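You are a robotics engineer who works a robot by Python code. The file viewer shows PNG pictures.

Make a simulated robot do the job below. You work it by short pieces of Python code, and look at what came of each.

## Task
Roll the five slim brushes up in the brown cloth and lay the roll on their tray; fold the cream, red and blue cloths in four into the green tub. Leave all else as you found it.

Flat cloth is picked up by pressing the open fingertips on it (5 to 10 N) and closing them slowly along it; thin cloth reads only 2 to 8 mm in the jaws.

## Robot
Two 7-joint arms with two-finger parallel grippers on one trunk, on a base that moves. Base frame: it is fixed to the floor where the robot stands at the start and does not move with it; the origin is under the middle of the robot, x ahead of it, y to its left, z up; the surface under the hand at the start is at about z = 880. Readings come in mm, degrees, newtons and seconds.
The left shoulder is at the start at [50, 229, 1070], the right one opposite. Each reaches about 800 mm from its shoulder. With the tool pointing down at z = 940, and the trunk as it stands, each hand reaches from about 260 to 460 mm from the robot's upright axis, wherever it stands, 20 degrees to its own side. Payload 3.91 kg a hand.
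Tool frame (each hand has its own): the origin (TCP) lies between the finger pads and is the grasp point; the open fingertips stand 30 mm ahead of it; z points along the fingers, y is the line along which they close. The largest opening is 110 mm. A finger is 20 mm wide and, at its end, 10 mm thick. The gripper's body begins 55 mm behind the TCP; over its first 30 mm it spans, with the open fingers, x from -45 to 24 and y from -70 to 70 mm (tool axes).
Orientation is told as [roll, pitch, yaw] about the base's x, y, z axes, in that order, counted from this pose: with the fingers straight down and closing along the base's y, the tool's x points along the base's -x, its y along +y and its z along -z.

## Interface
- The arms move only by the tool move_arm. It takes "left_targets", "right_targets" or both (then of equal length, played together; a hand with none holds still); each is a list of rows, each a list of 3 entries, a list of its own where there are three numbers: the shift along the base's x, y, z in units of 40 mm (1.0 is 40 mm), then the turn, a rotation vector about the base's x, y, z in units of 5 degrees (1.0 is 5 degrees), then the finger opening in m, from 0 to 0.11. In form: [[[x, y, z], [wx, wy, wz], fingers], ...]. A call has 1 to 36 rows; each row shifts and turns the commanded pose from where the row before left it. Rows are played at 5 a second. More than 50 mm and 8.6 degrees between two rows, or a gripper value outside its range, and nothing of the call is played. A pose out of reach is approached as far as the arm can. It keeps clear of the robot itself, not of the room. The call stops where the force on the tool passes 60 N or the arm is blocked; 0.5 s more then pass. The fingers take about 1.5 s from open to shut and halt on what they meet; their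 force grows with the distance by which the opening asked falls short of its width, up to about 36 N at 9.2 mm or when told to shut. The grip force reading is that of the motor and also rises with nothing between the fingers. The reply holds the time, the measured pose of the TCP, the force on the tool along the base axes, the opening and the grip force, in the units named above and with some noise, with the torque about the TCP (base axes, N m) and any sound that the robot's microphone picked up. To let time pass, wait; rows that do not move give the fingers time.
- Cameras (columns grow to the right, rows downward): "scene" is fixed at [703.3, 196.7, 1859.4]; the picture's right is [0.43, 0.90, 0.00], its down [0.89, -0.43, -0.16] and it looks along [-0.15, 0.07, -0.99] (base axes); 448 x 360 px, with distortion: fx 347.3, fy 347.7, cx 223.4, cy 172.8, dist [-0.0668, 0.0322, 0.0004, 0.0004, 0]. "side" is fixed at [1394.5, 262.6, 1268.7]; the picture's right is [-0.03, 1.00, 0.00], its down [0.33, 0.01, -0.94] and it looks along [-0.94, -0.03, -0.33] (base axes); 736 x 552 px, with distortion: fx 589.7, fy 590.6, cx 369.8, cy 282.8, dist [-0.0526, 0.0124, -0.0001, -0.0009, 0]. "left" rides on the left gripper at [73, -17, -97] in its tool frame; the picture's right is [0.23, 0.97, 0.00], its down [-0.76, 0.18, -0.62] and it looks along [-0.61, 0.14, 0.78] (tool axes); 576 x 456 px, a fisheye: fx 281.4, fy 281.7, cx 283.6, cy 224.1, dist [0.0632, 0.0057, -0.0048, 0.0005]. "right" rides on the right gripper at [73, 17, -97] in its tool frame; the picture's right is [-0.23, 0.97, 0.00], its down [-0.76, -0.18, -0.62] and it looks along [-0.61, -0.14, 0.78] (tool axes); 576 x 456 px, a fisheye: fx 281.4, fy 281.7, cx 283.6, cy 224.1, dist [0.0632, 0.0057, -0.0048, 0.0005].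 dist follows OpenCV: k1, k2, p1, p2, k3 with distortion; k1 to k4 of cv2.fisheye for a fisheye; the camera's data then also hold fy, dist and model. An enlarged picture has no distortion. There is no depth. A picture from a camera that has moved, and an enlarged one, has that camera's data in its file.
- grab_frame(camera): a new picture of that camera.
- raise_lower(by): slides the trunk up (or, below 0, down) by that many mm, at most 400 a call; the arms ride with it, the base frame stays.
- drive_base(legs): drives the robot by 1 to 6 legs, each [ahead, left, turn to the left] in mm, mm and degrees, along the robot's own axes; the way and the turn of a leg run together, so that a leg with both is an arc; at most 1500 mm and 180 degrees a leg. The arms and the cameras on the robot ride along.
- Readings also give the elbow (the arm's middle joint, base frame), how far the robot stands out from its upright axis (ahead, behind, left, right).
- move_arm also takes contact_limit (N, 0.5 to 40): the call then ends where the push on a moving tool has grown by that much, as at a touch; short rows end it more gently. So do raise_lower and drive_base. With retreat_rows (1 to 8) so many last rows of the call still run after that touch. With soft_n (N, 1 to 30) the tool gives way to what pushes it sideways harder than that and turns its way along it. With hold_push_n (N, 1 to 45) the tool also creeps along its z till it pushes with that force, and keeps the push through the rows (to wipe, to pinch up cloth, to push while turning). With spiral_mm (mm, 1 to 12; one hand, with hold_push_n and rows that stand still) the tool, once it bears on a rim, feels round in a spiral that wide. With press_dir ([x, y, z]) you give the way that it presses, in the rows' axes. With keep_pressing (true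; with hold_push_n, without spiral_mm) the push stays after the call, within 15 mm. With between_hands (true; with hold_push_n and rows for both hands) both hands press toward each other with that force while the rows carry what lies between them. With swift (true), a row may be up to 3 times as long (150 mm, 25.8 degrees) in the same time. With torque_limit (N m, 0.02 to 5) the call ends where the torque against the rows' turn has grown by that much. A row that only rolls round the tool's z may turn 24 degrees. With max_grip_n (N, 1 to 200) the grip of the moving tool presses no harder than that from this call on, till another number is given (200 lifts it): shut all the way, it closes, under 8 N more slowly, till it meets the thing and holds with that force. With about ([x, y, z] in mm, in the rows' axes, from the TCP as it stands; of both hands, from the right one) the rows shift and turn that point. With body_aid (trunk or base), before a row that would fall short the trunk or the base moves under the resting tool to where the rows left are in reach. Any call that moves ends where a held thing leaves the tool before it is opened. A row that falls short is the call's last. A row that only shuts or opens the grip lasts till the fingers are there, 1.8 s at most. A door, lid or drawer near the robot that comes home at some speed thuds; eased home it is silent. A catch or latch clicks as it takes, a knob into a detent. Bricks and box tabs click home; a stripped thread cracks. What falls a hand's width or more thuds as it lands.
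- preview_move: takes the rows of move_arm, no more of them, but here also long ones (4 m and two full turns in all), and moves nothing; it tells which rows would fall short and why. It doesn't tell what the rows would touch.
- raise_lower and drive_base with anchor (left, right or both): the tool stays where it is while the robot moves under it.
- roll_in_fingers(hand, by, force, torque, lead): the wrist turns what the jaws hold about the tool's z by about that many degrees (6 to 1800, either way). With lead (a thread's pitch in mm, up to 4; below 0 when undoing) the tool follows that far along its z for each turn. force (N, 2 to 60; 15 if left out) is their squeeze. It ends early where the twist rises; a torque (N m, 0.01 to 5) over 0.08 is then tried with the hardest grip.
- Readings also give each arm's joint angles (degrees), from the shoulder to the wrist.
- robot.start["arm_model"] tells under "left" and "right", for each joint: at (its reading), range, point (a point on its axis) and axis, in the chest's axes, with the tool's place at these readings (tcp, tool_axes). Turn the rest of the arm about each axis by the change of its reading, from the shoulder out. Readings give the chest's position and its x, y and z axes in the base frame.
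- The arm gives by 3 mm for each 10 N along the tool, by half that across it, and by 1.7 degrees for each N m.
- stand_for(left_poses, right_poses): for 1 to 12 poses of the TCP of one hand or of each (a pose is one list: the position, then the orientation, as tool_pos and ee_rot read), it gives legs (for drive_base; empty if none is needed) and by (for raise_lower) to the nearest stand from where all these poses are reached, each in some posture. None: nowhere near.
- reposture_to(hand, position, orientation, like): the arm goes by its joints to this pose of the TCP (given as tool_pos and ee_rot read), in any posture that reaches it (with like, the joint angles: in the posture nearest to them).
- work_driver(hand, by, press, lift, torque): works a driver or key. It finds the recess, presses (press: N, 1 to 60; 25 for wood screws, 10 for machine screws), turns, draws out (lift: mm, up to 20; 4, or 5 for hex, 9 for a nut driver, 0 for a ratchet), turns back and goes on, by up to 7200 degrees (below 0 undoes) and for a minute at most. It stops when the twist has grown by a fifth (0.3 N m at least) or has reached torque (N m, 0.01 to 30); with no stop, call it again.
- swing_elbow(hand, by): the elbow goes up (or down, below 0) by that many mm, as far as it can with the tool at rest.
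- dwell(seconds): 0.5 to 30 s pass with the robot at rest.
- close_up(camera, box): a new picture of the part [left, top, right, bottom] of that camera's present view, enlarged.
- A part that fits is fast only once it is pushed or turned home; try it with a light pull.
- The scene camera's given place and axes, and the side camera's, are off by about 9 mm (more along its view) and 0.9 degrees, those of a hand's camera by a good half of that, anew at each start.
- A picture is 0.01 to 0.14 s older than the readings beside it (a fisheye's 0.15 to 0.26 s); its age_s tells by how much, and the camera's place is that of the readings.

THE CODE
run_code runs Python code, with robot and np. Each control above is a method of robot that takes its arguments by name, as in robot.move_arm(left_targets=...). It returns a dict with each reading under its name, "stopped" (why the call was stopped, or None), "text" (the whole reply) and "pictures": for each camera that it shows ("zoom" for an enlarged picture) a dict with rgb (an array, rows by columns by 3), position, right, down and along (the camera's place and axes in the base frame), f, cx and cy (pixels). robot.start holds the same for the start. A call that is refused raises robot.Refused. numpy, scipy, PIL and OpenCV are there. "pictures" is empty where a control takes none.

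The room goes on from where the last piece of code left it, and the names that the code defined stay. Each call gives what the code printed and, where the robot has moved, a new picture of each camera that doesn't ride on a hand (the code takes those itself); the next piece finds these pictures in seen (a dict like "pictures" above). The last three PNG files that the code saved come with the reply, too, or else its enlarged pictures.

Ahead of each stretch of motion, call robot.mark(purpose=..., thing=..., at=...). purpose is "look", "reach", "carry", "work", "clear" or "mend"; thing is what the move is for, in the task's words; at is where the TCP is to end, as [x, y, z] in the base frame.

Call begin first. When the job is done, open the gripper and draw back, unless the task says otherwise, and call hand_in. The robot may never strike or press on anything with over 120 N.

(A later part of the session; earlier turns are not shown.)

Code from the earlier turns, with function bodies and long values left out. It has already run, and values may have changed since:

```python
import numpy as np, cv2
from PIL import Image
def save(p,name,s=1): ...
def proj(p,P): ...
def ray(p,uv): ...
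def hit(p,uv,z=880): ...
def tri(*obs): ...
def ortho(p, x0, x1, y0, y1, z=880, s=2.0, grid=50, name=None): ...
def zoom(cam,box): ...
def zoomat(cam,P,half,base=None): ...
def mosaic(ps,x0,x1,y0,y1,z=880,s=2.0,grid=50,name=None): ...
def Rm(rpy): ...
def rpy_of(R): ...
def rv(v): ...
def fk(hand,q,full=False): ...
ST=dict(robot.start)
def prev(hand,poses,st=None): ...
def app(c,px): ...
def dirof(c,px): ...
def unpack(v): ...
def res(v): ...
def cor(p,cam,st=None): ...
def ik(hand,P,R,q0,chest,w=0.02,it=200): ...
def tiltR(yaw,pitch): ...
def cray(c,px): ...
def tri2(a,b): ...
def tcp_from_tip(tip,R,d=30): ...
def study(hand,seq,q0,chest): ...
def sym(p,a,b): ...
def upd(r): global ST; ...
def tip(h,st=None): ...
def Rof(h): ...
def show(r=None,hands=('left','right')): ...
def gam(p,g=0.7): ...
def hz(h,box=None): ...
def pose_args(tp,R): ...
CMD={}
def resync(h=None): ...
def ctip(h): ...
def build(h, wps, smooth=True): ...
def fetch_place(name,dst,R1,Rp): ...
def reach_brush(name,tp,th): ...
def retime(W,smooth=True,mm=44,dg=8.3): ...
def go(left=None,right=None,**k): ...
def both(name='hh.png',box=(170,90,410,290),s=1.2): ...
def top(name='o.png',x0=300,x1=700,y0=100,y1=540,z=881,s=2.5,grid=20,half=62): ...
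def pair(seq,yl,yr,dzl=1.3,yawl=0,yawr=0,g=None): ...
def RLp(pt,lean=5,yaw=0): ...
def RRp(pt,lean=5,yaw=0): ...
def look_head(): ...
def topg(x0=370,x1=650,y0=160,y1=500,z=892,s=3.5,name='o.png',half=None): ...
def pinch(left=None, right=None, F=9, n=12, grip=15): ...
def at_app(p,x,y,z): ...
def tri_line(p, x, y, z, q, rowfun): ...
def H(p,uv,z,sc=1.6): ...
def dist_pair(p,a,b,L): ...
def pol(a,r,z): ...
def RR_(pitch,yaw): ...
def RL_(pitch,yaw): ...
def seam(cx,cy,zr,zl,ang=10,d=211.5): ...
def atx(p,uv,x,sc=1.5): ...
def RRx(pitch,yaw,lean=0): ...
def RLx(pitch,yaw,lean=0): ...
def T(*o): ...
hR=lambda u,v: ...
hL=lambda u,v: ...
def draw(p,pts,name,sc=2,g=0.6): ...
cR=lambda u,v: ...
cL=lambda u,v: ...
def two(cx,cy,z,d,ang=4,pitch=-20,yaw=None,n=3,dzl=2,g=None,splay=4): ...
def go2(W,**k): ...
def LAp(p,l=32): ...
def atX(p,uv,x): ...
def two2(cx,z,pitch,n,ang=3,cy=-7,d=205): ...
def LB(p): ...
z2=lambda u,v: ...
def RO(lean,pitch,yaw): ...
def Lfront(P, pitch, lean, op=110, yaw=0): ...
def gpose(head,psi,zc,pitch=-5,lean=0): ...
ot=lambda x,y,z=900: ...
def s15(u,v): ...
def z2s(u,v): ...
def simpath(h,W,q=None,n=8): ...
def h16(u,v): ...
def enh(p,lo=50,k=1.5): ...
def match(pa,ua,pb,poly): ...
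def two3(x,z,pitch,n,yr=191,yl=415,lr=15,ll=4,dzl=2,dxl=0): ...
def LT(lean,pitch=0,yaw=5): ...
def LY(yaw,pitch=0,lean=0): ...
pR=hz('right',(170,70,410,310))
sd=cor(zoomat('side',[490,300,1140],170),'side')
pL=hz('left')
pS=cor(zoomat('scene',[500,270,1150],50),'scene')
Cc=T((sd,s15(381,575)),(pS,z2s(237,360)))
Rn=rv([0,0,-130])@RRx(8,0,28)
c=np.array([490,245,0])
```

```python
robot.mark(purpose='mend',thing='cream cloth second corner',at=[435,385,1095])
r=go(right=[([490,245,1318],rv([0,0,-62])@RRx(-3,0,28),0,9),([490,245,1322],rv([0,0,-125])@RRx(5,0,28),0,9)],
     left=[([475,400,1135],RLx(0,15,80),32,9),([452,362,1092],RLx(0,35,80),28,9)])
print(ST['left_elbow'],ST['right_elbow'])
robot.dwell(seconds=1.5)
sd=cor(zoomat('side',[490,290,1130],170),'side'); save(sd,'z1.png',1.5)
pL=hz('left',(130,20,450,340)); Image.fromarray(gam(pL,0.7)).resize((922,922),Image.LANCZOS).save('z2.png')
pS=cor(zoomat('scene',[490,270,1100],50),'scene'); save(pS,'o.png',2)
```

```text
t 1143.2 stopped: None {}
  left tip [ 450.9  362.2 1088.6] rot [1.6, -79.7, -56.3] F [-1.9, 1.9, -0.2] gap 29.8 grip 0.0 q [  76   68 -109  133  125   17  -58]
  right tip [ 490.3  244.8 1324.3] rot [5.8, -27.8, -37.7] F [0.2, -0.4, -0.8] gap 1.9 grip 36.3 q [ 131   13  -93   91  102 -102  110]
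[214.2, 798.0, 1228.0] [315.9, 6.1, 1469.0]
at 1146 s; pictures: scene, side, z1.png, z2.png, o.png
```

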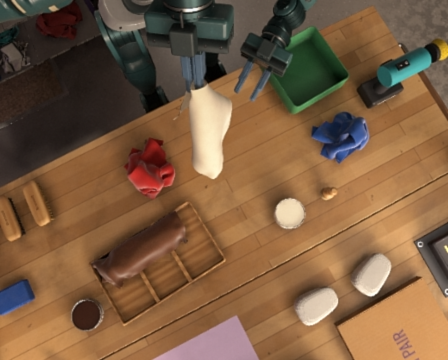

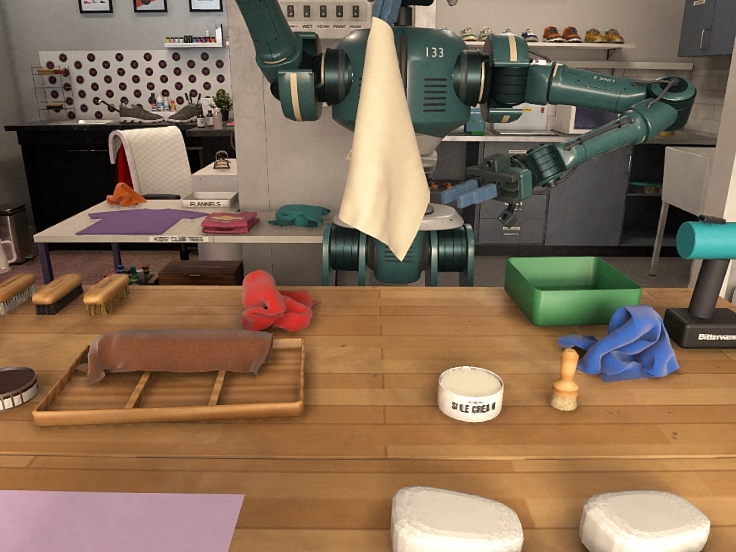

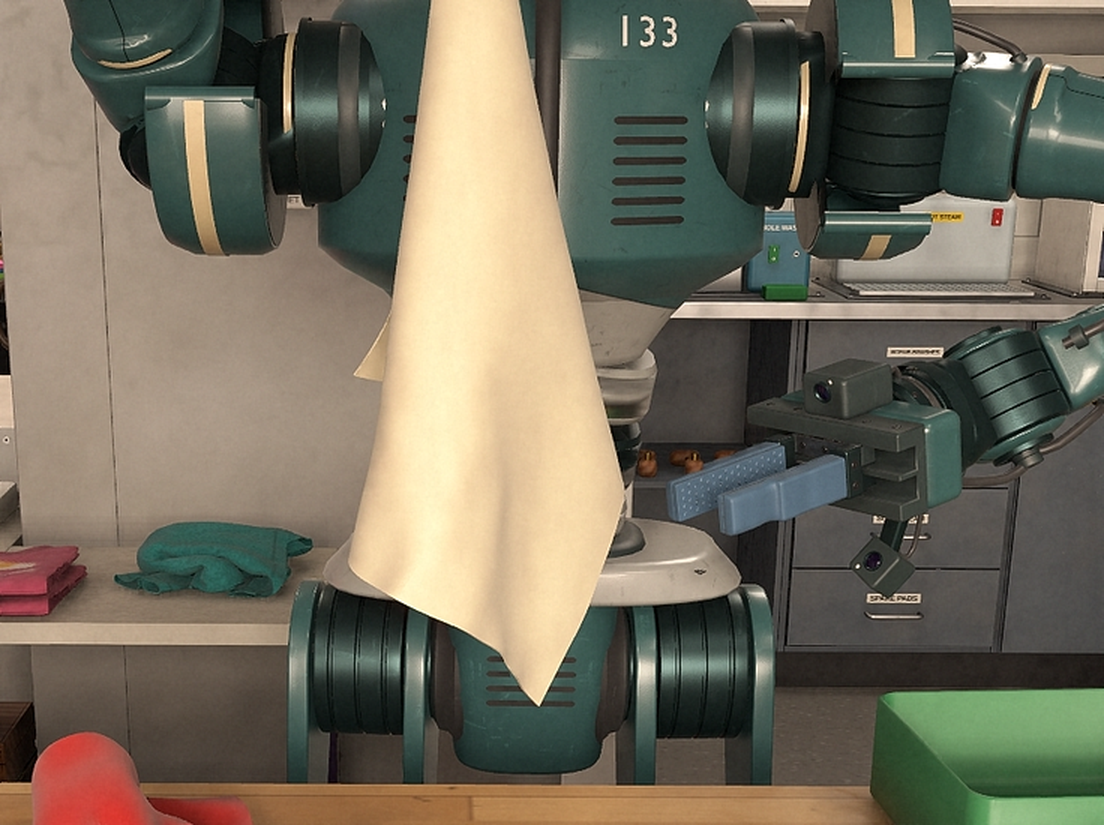

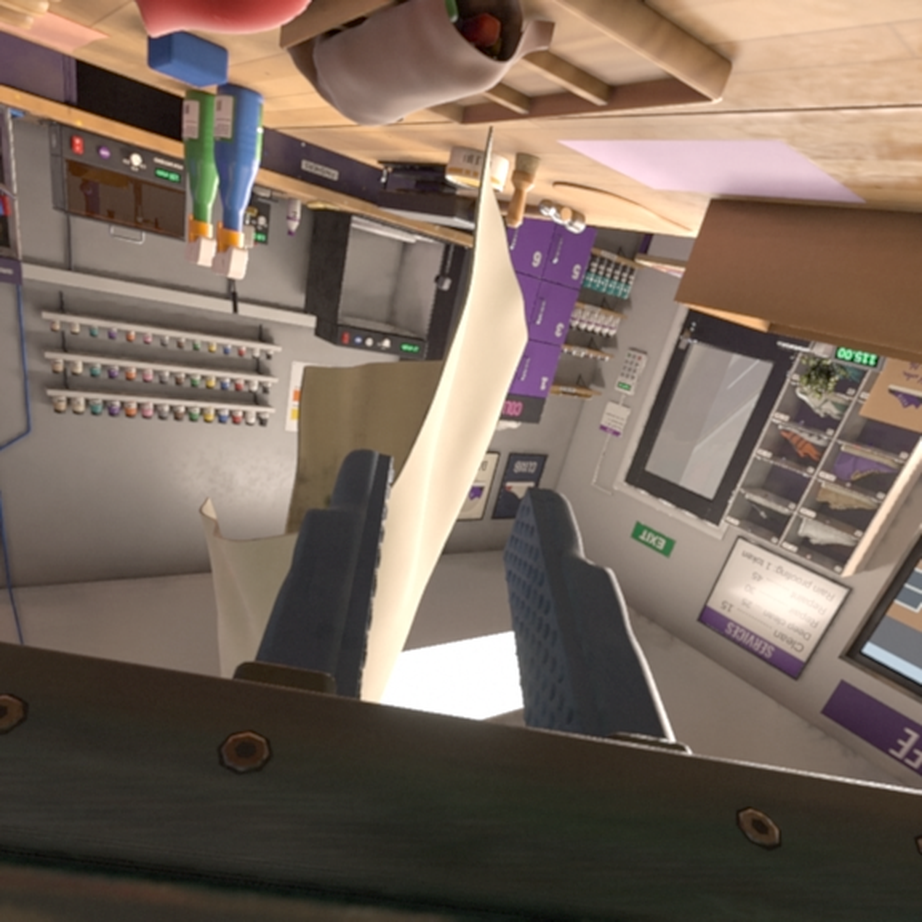

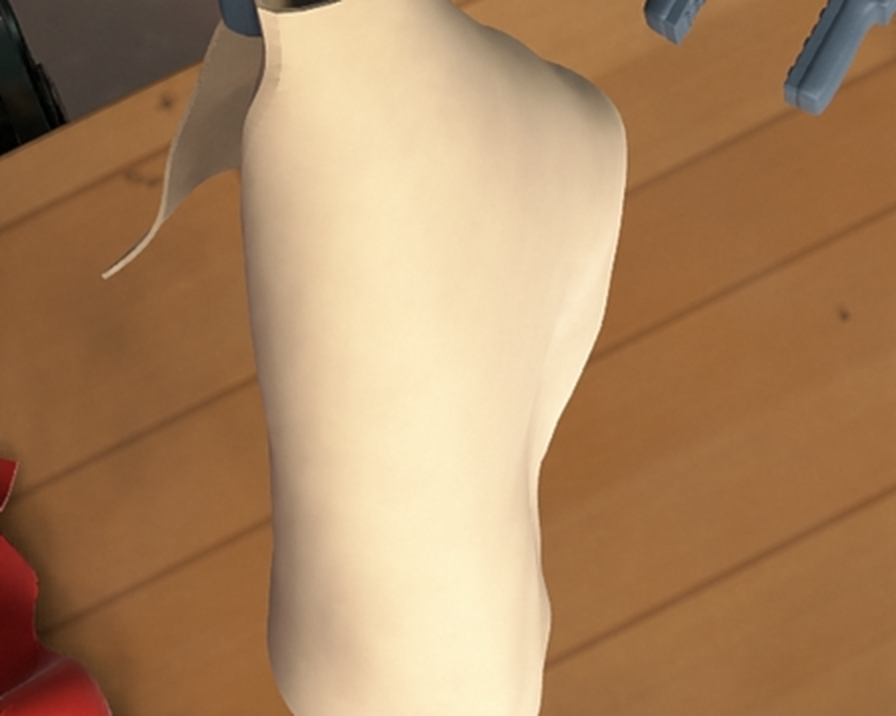

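```python
pR=hz('right',(140,0,400,260)); Image.fromarray(gam(pR,0.7)).resize((922,922),Image.LANCZOS).save('z1.png')
print('outer',T((sd,s15(354,376)),(pS,z2s(104,277))), T((sd,s15(354,376)),(pL,h16(208,498))))
d=ray(pL,h16(302,367)); p0=pL['position']; print(p0)
for t in (200,230,260,290,320): print(t,np.round(p0+d*t/np.linalg.norm(d)),np.round(proj(pR,p0+d*t/np.linalg.norm(d))[0]*1.6))
```

```text
outer (array([ 453.2,  192.3, 1146.4]), [2.1, 2.1]) (array([ 457.8,  190.8, 1147.6]), [0.7, 0.7])
[ 355.7  466.2 1037.1]
200 [ 447.  291. 1068.] [ 338. -217.]
230 [ 460.  264. 1072.] [332. -51.]
260 [ 474.  238. 1077.] [328.  84.]
290 [ 487.  212. 1082.] [324. 195.]
320 [ 501.  185. 1086.] [321. 290.]
at 1146 s; pictures: z1.png
```

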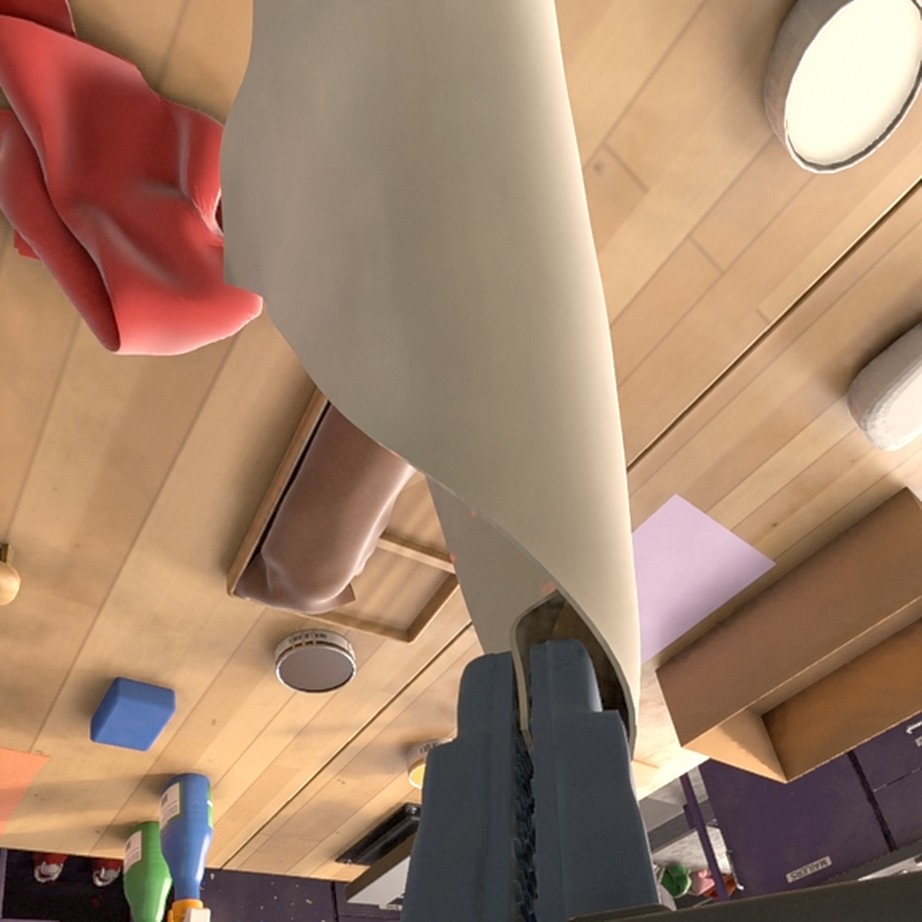

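```python
pL0=pL
robot.mark(purpose='mend',thing='cream cloth second corner',at=[405,335,1095])
r=go(left=[([422,315,1090],RLx(0,40,82),28,5)])
print(ST['left_elbow'])
pL=hz('left',(130,20,450,340)); Image.fromarray(gam(pL,0.7)).resize((922,922),Image.LANCZOS).save('z2.png')
```

```text
t 1146.9 stopped: None {}
  left tip [ 420.7  315.4 1086.7] rot [1.8, -81.8, -51.6] F [-1.7, 1.6, -0.4] gap 29.8 grip 0.0 q [  74   57 -115  139  137   40  -74]
[264.0, 766.1, 1209.0]
at 1147 s; pictures: scene, side, z2.png
```

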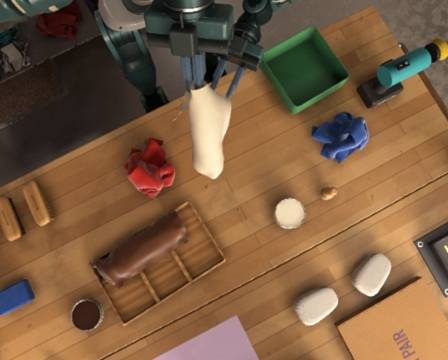

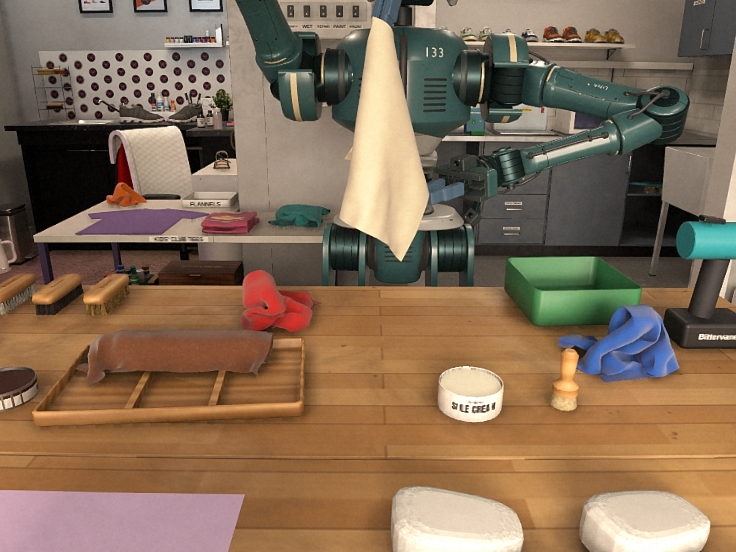

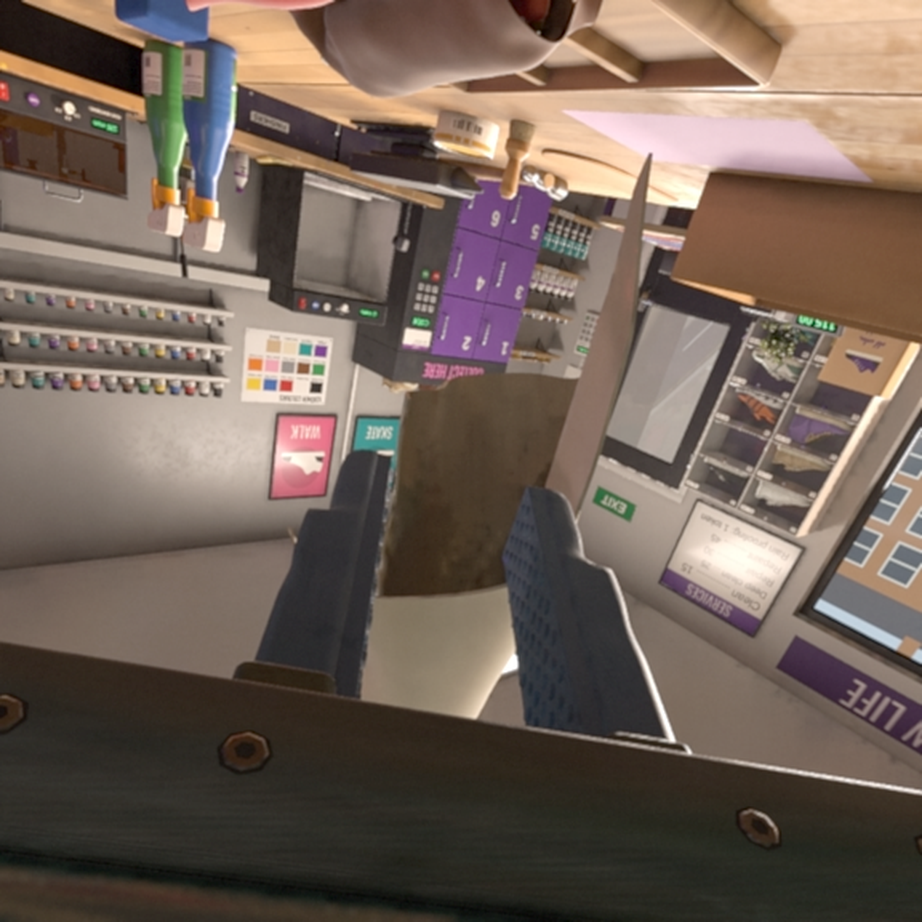

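```python
print('C',T((pL0,h16(302,367)),(pL,h16(405,392))))
print('outer chk',T((pL0,h16(208,498)),(pL,h16(290,528))))
b1=np.array([(405,392),(430,388),(470,376),(520,374),(578,378)])/1.6
for q in [(330,366),(360,364),(400,362),(440,360)]: print(q,match(pL0,h16(*q),pL,b1))
d=ray(pL,h16(405,392)); p0=pL['position']
for t in (150,170,190,210): X=p0+d*t/np.linalg.norm(d); print(t,np.round(X),np.linalg.norm(X-tip('right')))
pZ=hz('left',(230,110,370,250)); Image.fromarray(gam(pZ,0.6)).resize((922,922),Image.LANCZOS).save('z2.png')
```

```text
C (array([ 481.5,  223.5, 1079.3]), [0.3, 0.3])
outer chk (array([ 456.9,  193.2, 1147.5]), [0.0, 0.0])
(330, 366) (array([ 498.4,  215.9, 1079.3]), 0.1, array([425., 389.]))
(360, 364) (array([ 517.9,  208.3, 1078.2]), 0.1, array([447., 383.]))
(400, 362) (array([ 547.6,  197.2, 1076.7]), 0.1, array([477., 376.]))
(440, 360) (array([ 555.2,  218.5, 1070.1]), 0.1, array([524., 374.]))
150 [ 415.  299. 1059.] 280.5433371325035
170 [ 428.  284. 1063.] 271.1231793597622
190 [ 441.  269. 1067.] 262.88969695073644
210 [ 454.  255. 1071.] 255.95743228035852
at 1147 s; pictures: z2.png
```

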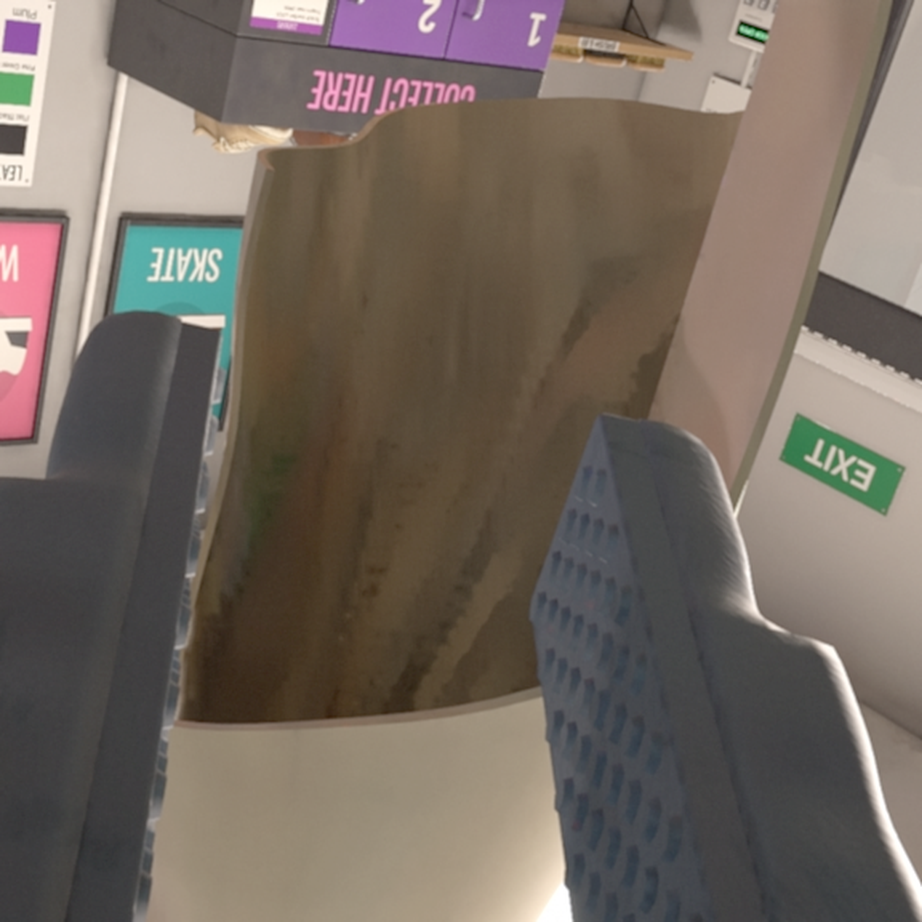

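```python
resync(); CMD['left'][2]=28; CMD['right'][2]=0
robot.mark(purpose='mend',thing='cream cloth second corner',at=[448,248,1094])
r=go(left=[([440,268,1092],RLx(0,48,93),28,4),([472,231,1099],RLx(0,55,99),26,4)])
print(ST['left_elbow'])
pL1=pL
pL=hz('left',(190,90,390,290)); Image.fromarray(gam(pL,0.6)).resize((922,922),Image.LANCZOS).save('z2.png')
sd=cor(zoomat('side',[490,270,1100],100),'side'); save(sd,'z1.png',1.2)
```

```text
t 1148.9 stopped: None {}
  left tip [ 472.2  230.4 1099. ] rot [-177.0, -81.1, 142.0] F [-1.3, 1.4, -0.4] gap 26.9 grip 0.1 q [  60   28 -105  120  127   67  -75]
[326.8, 647.0, 1119.9]
at 1149 s; pictures: scene, side, z2.png, z1.png
```

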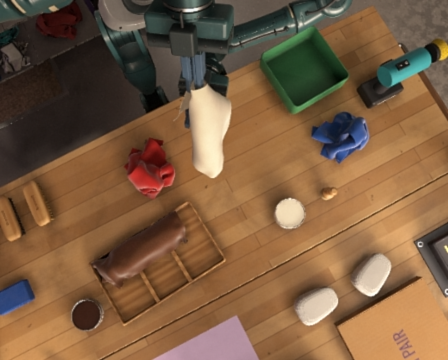

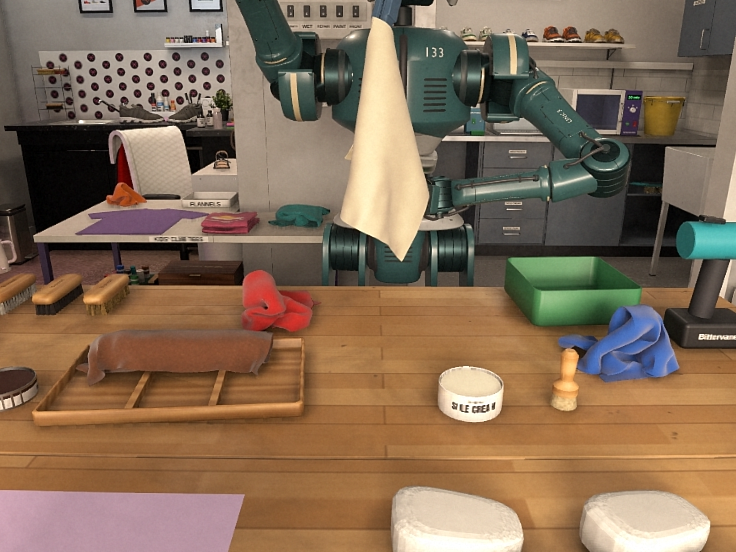

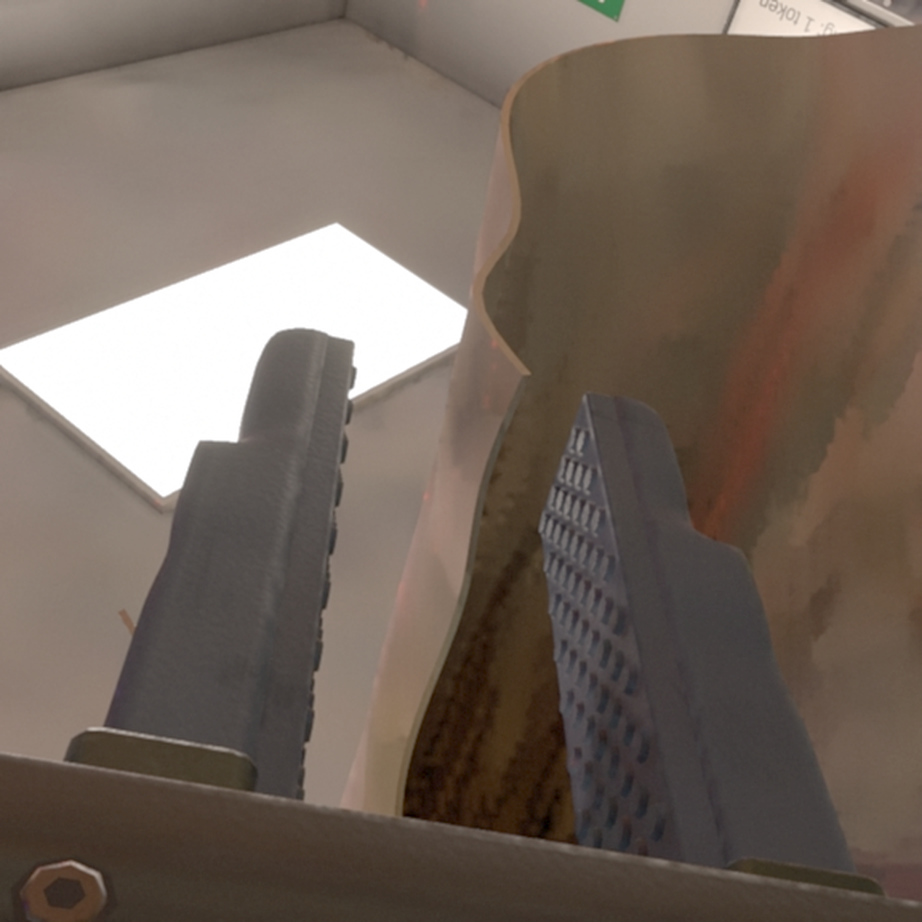

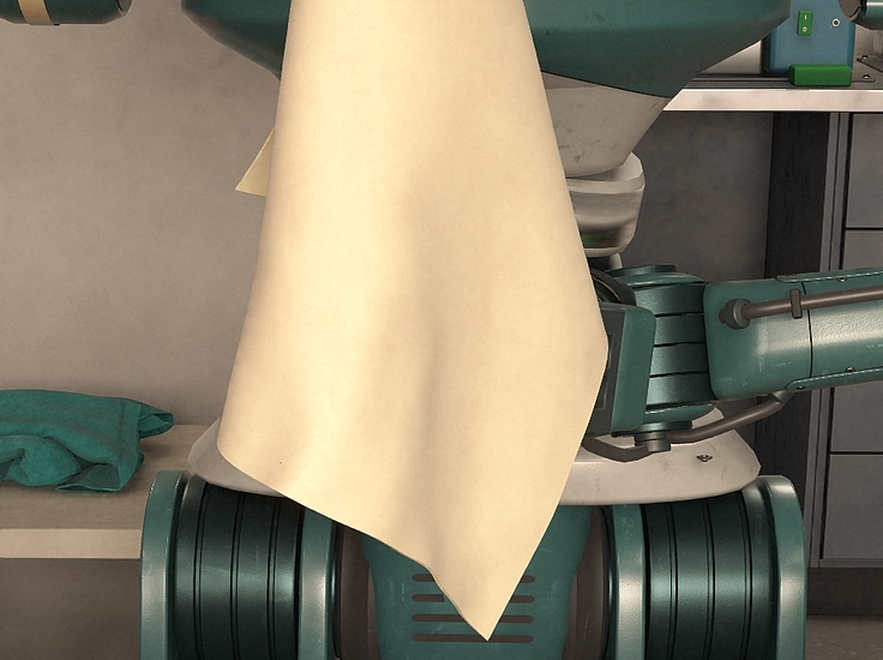

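```python
Cn=T((pL1,h16(405,392)),(pL,h16(528,374))); print(Cn, Rof('left').T@(Cn[0]-tip('left')))
R=Rof('left'); t0=tip('left'); loc=R.T@(Cn[0]-t0)
# finger centre line lies about 7 mm toward tool +x of the told one
adv=loc[2]+29; up=loc[0]-7-9
tgt=t0+R[:,2]*adv+R[:,1]*(loc[1]*0.6)+R[:,0]*up
print(tgt)
robot.mark(purpose='mend',thing='cream cloth second corner',at=list(tgt-30*R[:,2]))
r=go(left=[(tgt,None,22,3)],quiet=True)
r=go(left=[(None,None,0,1)])
pL=hz('left',(190,90,390,290)); Image.fromarray(gam(pL,0.6)).resize((922,922),Image.LANCZOS).save('z2.png')
```

```text
(array([ 467.6,  239.3, 1074.9]), [0.1, 0.1]) [ 19.    4.8 -17.2]
[ 483.8  225.9 1100.6]
t 1150.9 stopped: None {}
  left tip [ 484.2  226.  1100.3] rot [-179.1, -81.1, 144.1] F [-1.6, 1.4, -0.4] gap 1.9 grip 36.1 q [  61   27 -105  119  129   66  -74]
at 1151 s; pictures: scene, side, z2.png
```

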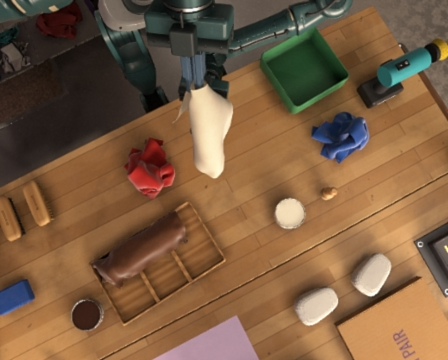

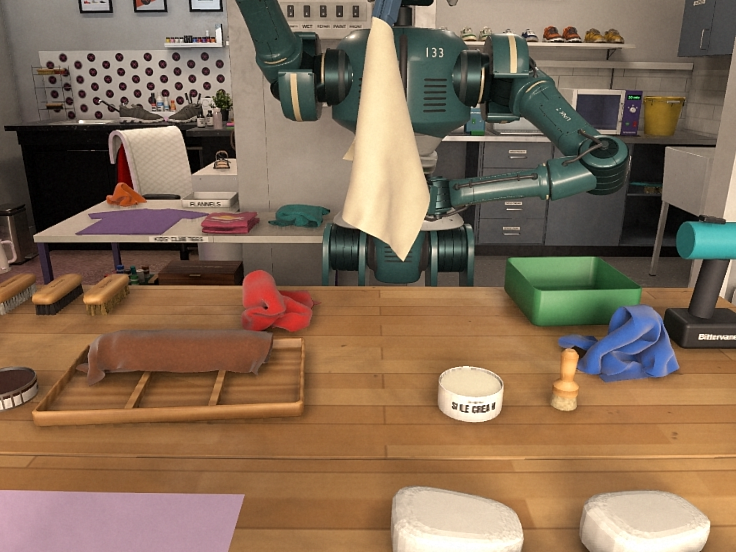

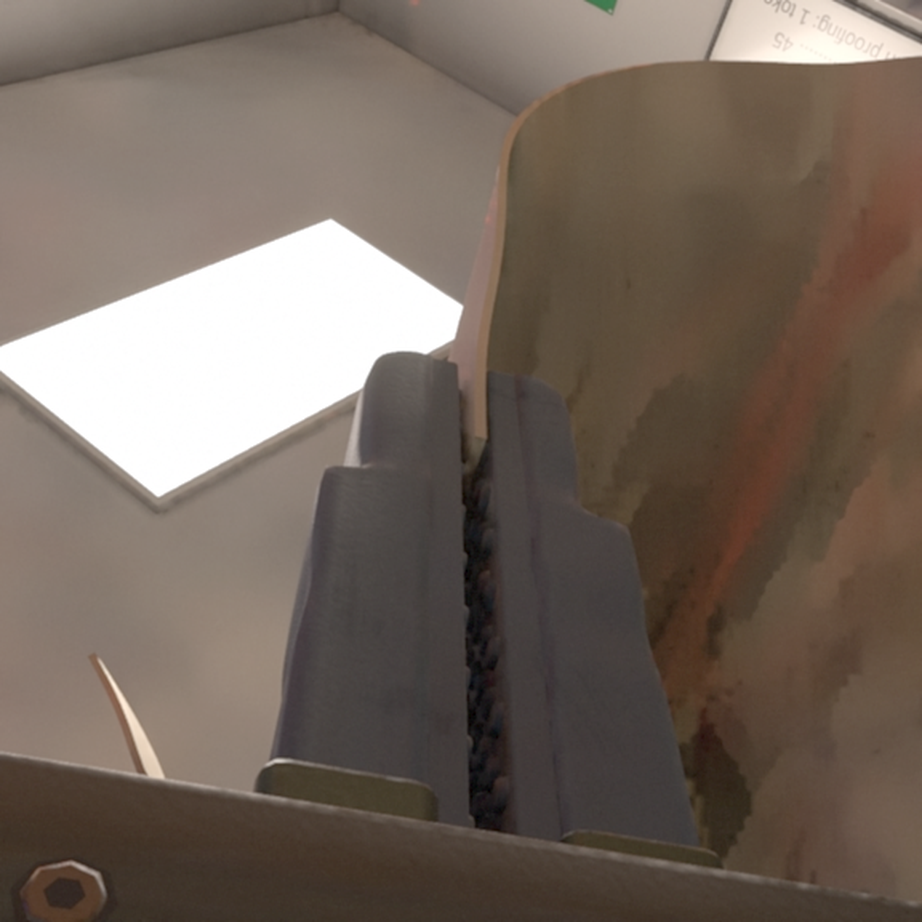

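```python
robot.mark(purpose='work',thing='cream cloth',at=[490,430,1165])
r=go(left=[([455,262,1110],RLx(0,45,90),0,7)],right=[([605,228,1255],RO(5,-15,-35),0,7)])
sd=cor(zoomat('side',[500,280,1100],170),'side'); save(sd,'o.png',1.2)
r=go(left=[([465,355,1135],RLx(0,20,82),0,5),([492,400,1160],RLx(0,-2,78),0,5)],right=[([565,208,1240],RO(28,-8,-45),0,5),([500,195,1195],RO(55,0,-55),0,5)])
print(ST['left_elbow'],ST['right_elbow'])
sd=cor(zoomat('side',[490,290,1080],170),'side'); save(sd,'z1.png',1.5)
pS=cor(zoomat('scene',[490,290,1100],70),'scene'); save(pS,'z2.png',2)
```

```text
t 1152.8 stopped: None {}
  left tip [ 455.8  262.4 1109.1] rot [-66.5, -89.6, 21.6] F [-1.6, 1.4, -0.4] gap 1.9 grip 35.9 q [  69   42 -108  131  138   52  -75]
  right tip [ 604.5  228.  1255. ] rot [12.8, -9.6, -36.7] F [-0.4, -0.7, -0.7] gap 1.9 grip 36.5 q [116  17 -94  71 103 -89  90]
t 1156.2 stopped: None {}
  left tip [ 492.5  399.8 1160.1] rot [-1.2, -78.0, -90.7] F [-2.4, 2.4, -0.1] gap 1.9 grip 35.6 q [ 46  52 -41  98 136 -65 -69]
  right tip [ 500.   195.4 1194.5] rot [39.0, 42.2, -39.7] F [-0.1, 0.2, 0.1] gap 1.9 grip 36.3 q [ 89  55 -79 102 131 -61  96]
[240.1, 754.0, 1138.0] [280.9, -183.2, 1269.0]
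at 1157 s; pictures: scene, side, o.png, z1.png, z2.png
```

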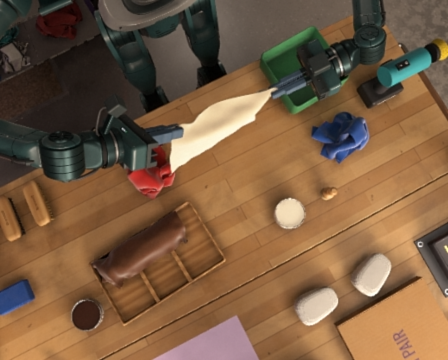

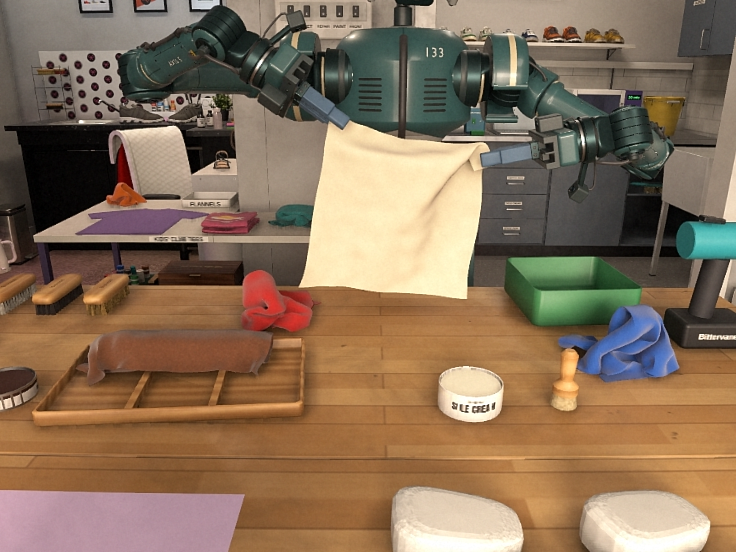

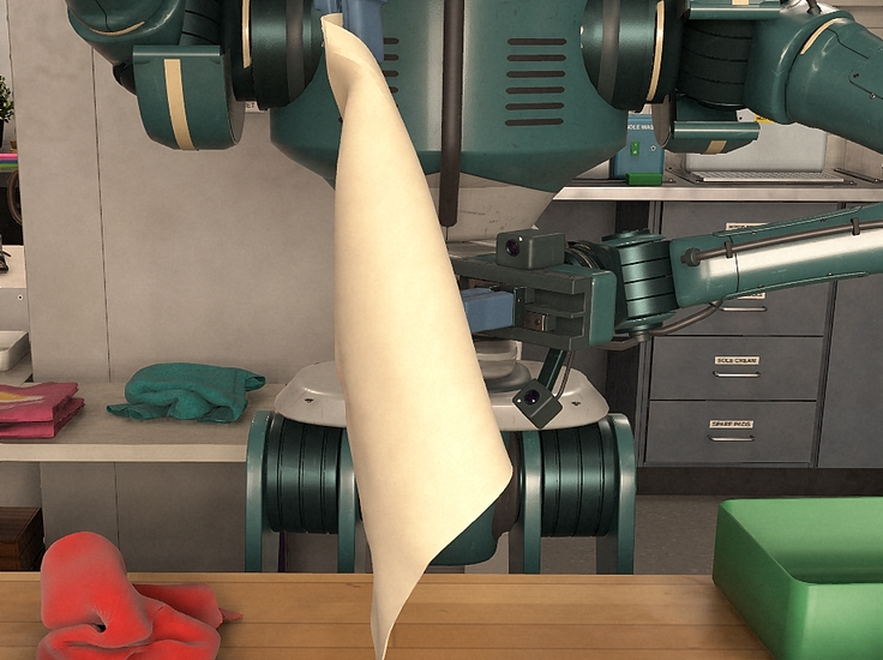

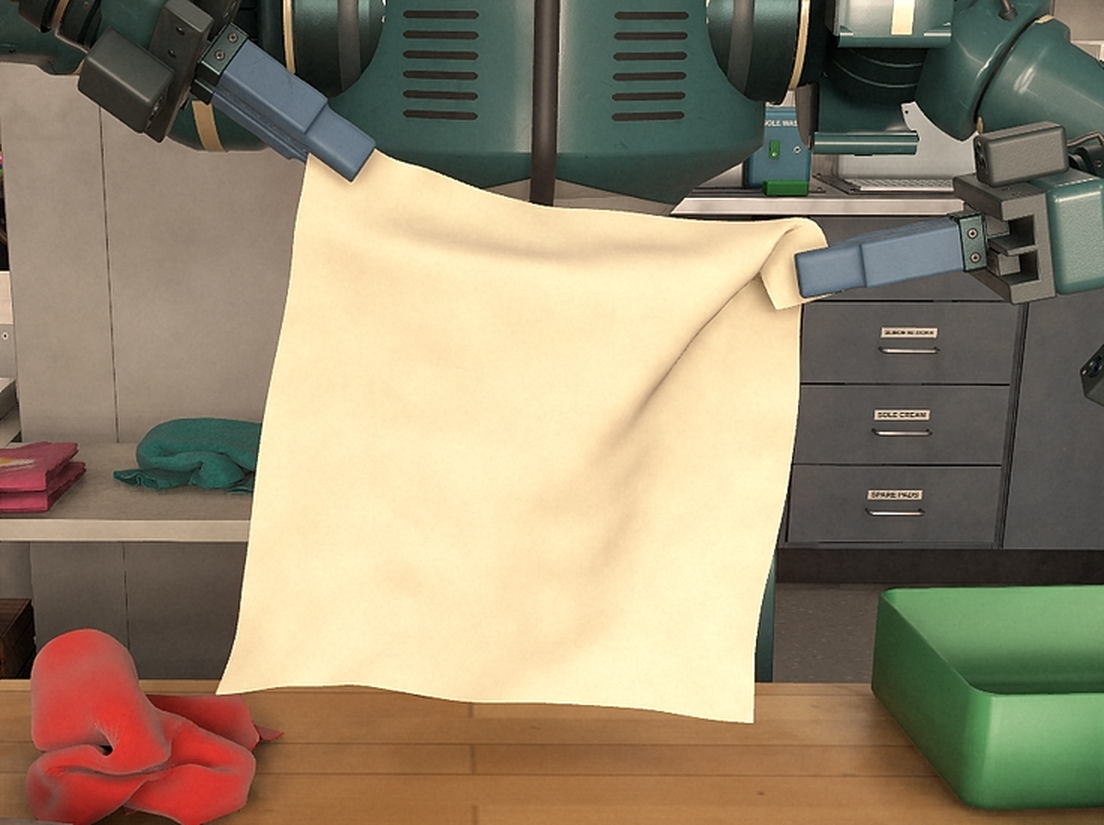

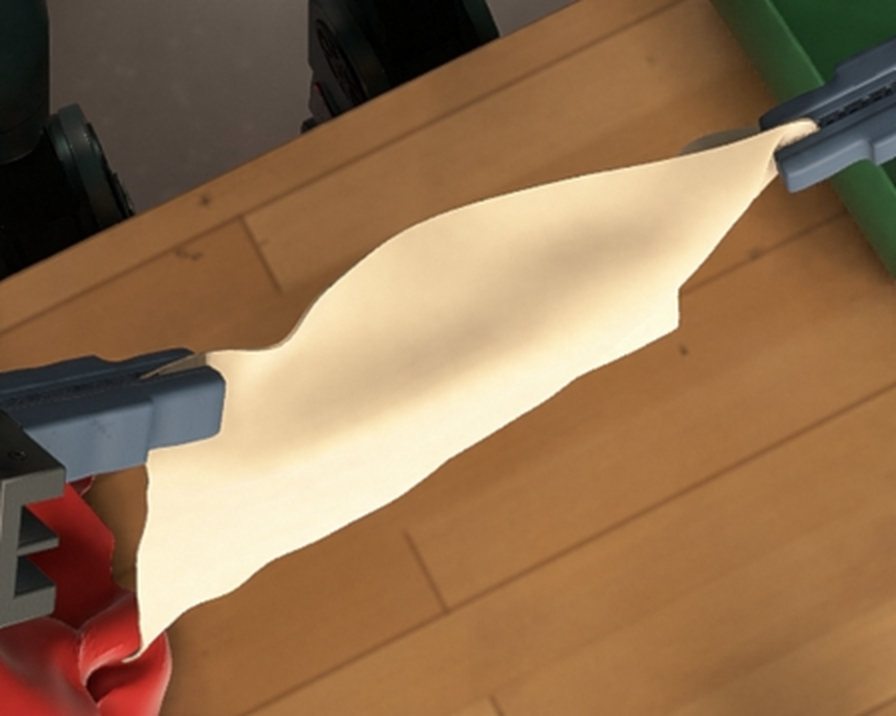

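```python
robot.mark(purpose='work',thing='cream cloth',at=[495,416,1200])
r=go(left=[([502,412,1172],RLx(-12,0,10),0,9)],right=[([502,185,1180],RO(62,0,-60),0,9)])
sd=cor(zoomat('side',[500,300,1050],140),'side'); save(sd,'z1.png',1.5)
pS=cor(zoomat('scene',[500,300,1000],70),'scene'); save(pS,'z2.png',2)
```

```text
t 1159.8 stopped: None {}
  left tip [ 502.7  412.1 1171.9] rot [12.0, -9.7, -92.0] F [-0.9, 1.4, -0.1] gap 1.9 grip 36.0 q [ 88  41 -66 107  89 -98 -25]
  right tip [ 501.9  185.6 1180.2] rot [43.2, 49.7, -38.8] F [0.6, 0.1, 0.3] gap 1.9 grip 35.9 q [ 83  58 -76 101 137 -58  91]
at 1161 s; pictures: scene, side, z1.png, z2.png
```

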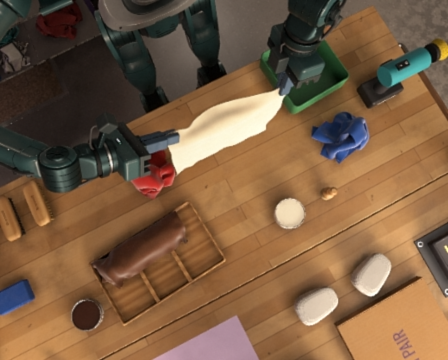

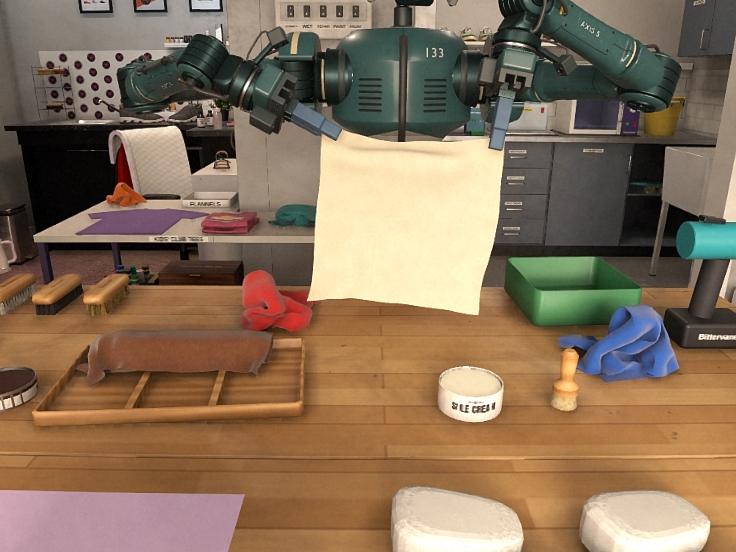

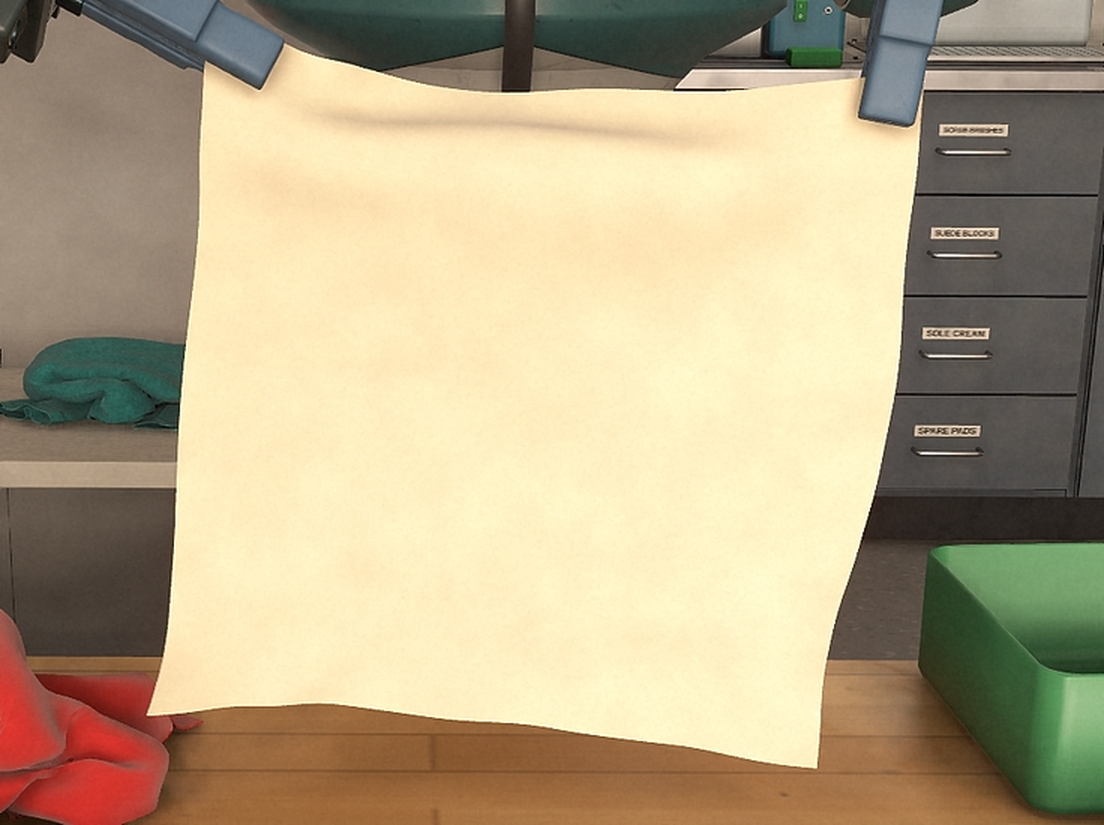

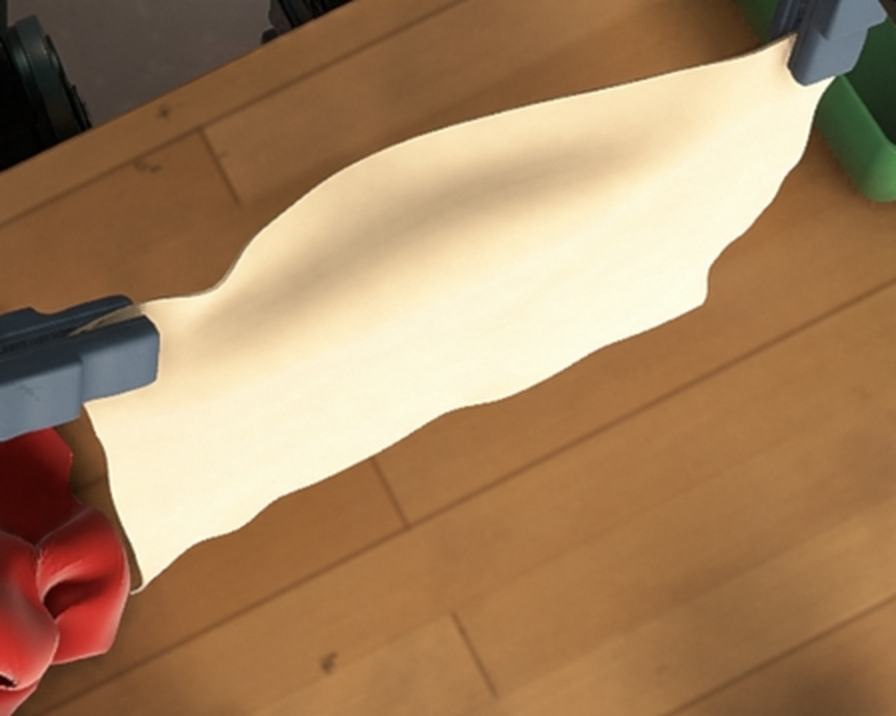

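```python
def two4(x,z,n,Rr,pl,yr=191,yl=423,dzl=9,dxl=0,ll=8):
    return ([x,yr,z],Rr,0,n),([x+dxl,yl,z+dzl],RLx(pl,0,ll),0,n)
robot.mark(purpose='work',thing='cream cloth',at=[665,425,1036])
r=go2([two4(503,1168,3,RO(62,0,-60),-12),two4(537,1125,3,RO(60,0,-62),-10),two4(600,1068,4,RO(58,0,-64),-8),two4(648,1022,3,RO(56,0,-64),-6),two4(668,998,3,RO(55,0,-64),-5)])
pT=topg(440,720,120,480,881,2.6,name='o.png')
sd=cor(zoomat('side',[600,300,950],150),'side'); save(sd,'z1.png',1.5)
```

```text
t 1164.2 stopped: None {}
  left tip [ 668.3  422.5 1005.9] rot [5.3, -8.0, -90.8] F [-0.8, 0.2, 0.1] gap 1.9 grip 35.9 q [ 79  19 -74  52  79 -84 -59]
  right tip [667.1 192.1 997.7] rot [32.3, 47.5, -49.5] F [0.3, 1.8, 0.2] gap 1.9 grip 36.2 q [ 73  20 -79  33 133 -74  63]
at 1164 s; pictures: scene, side, o.png, z1.png
```

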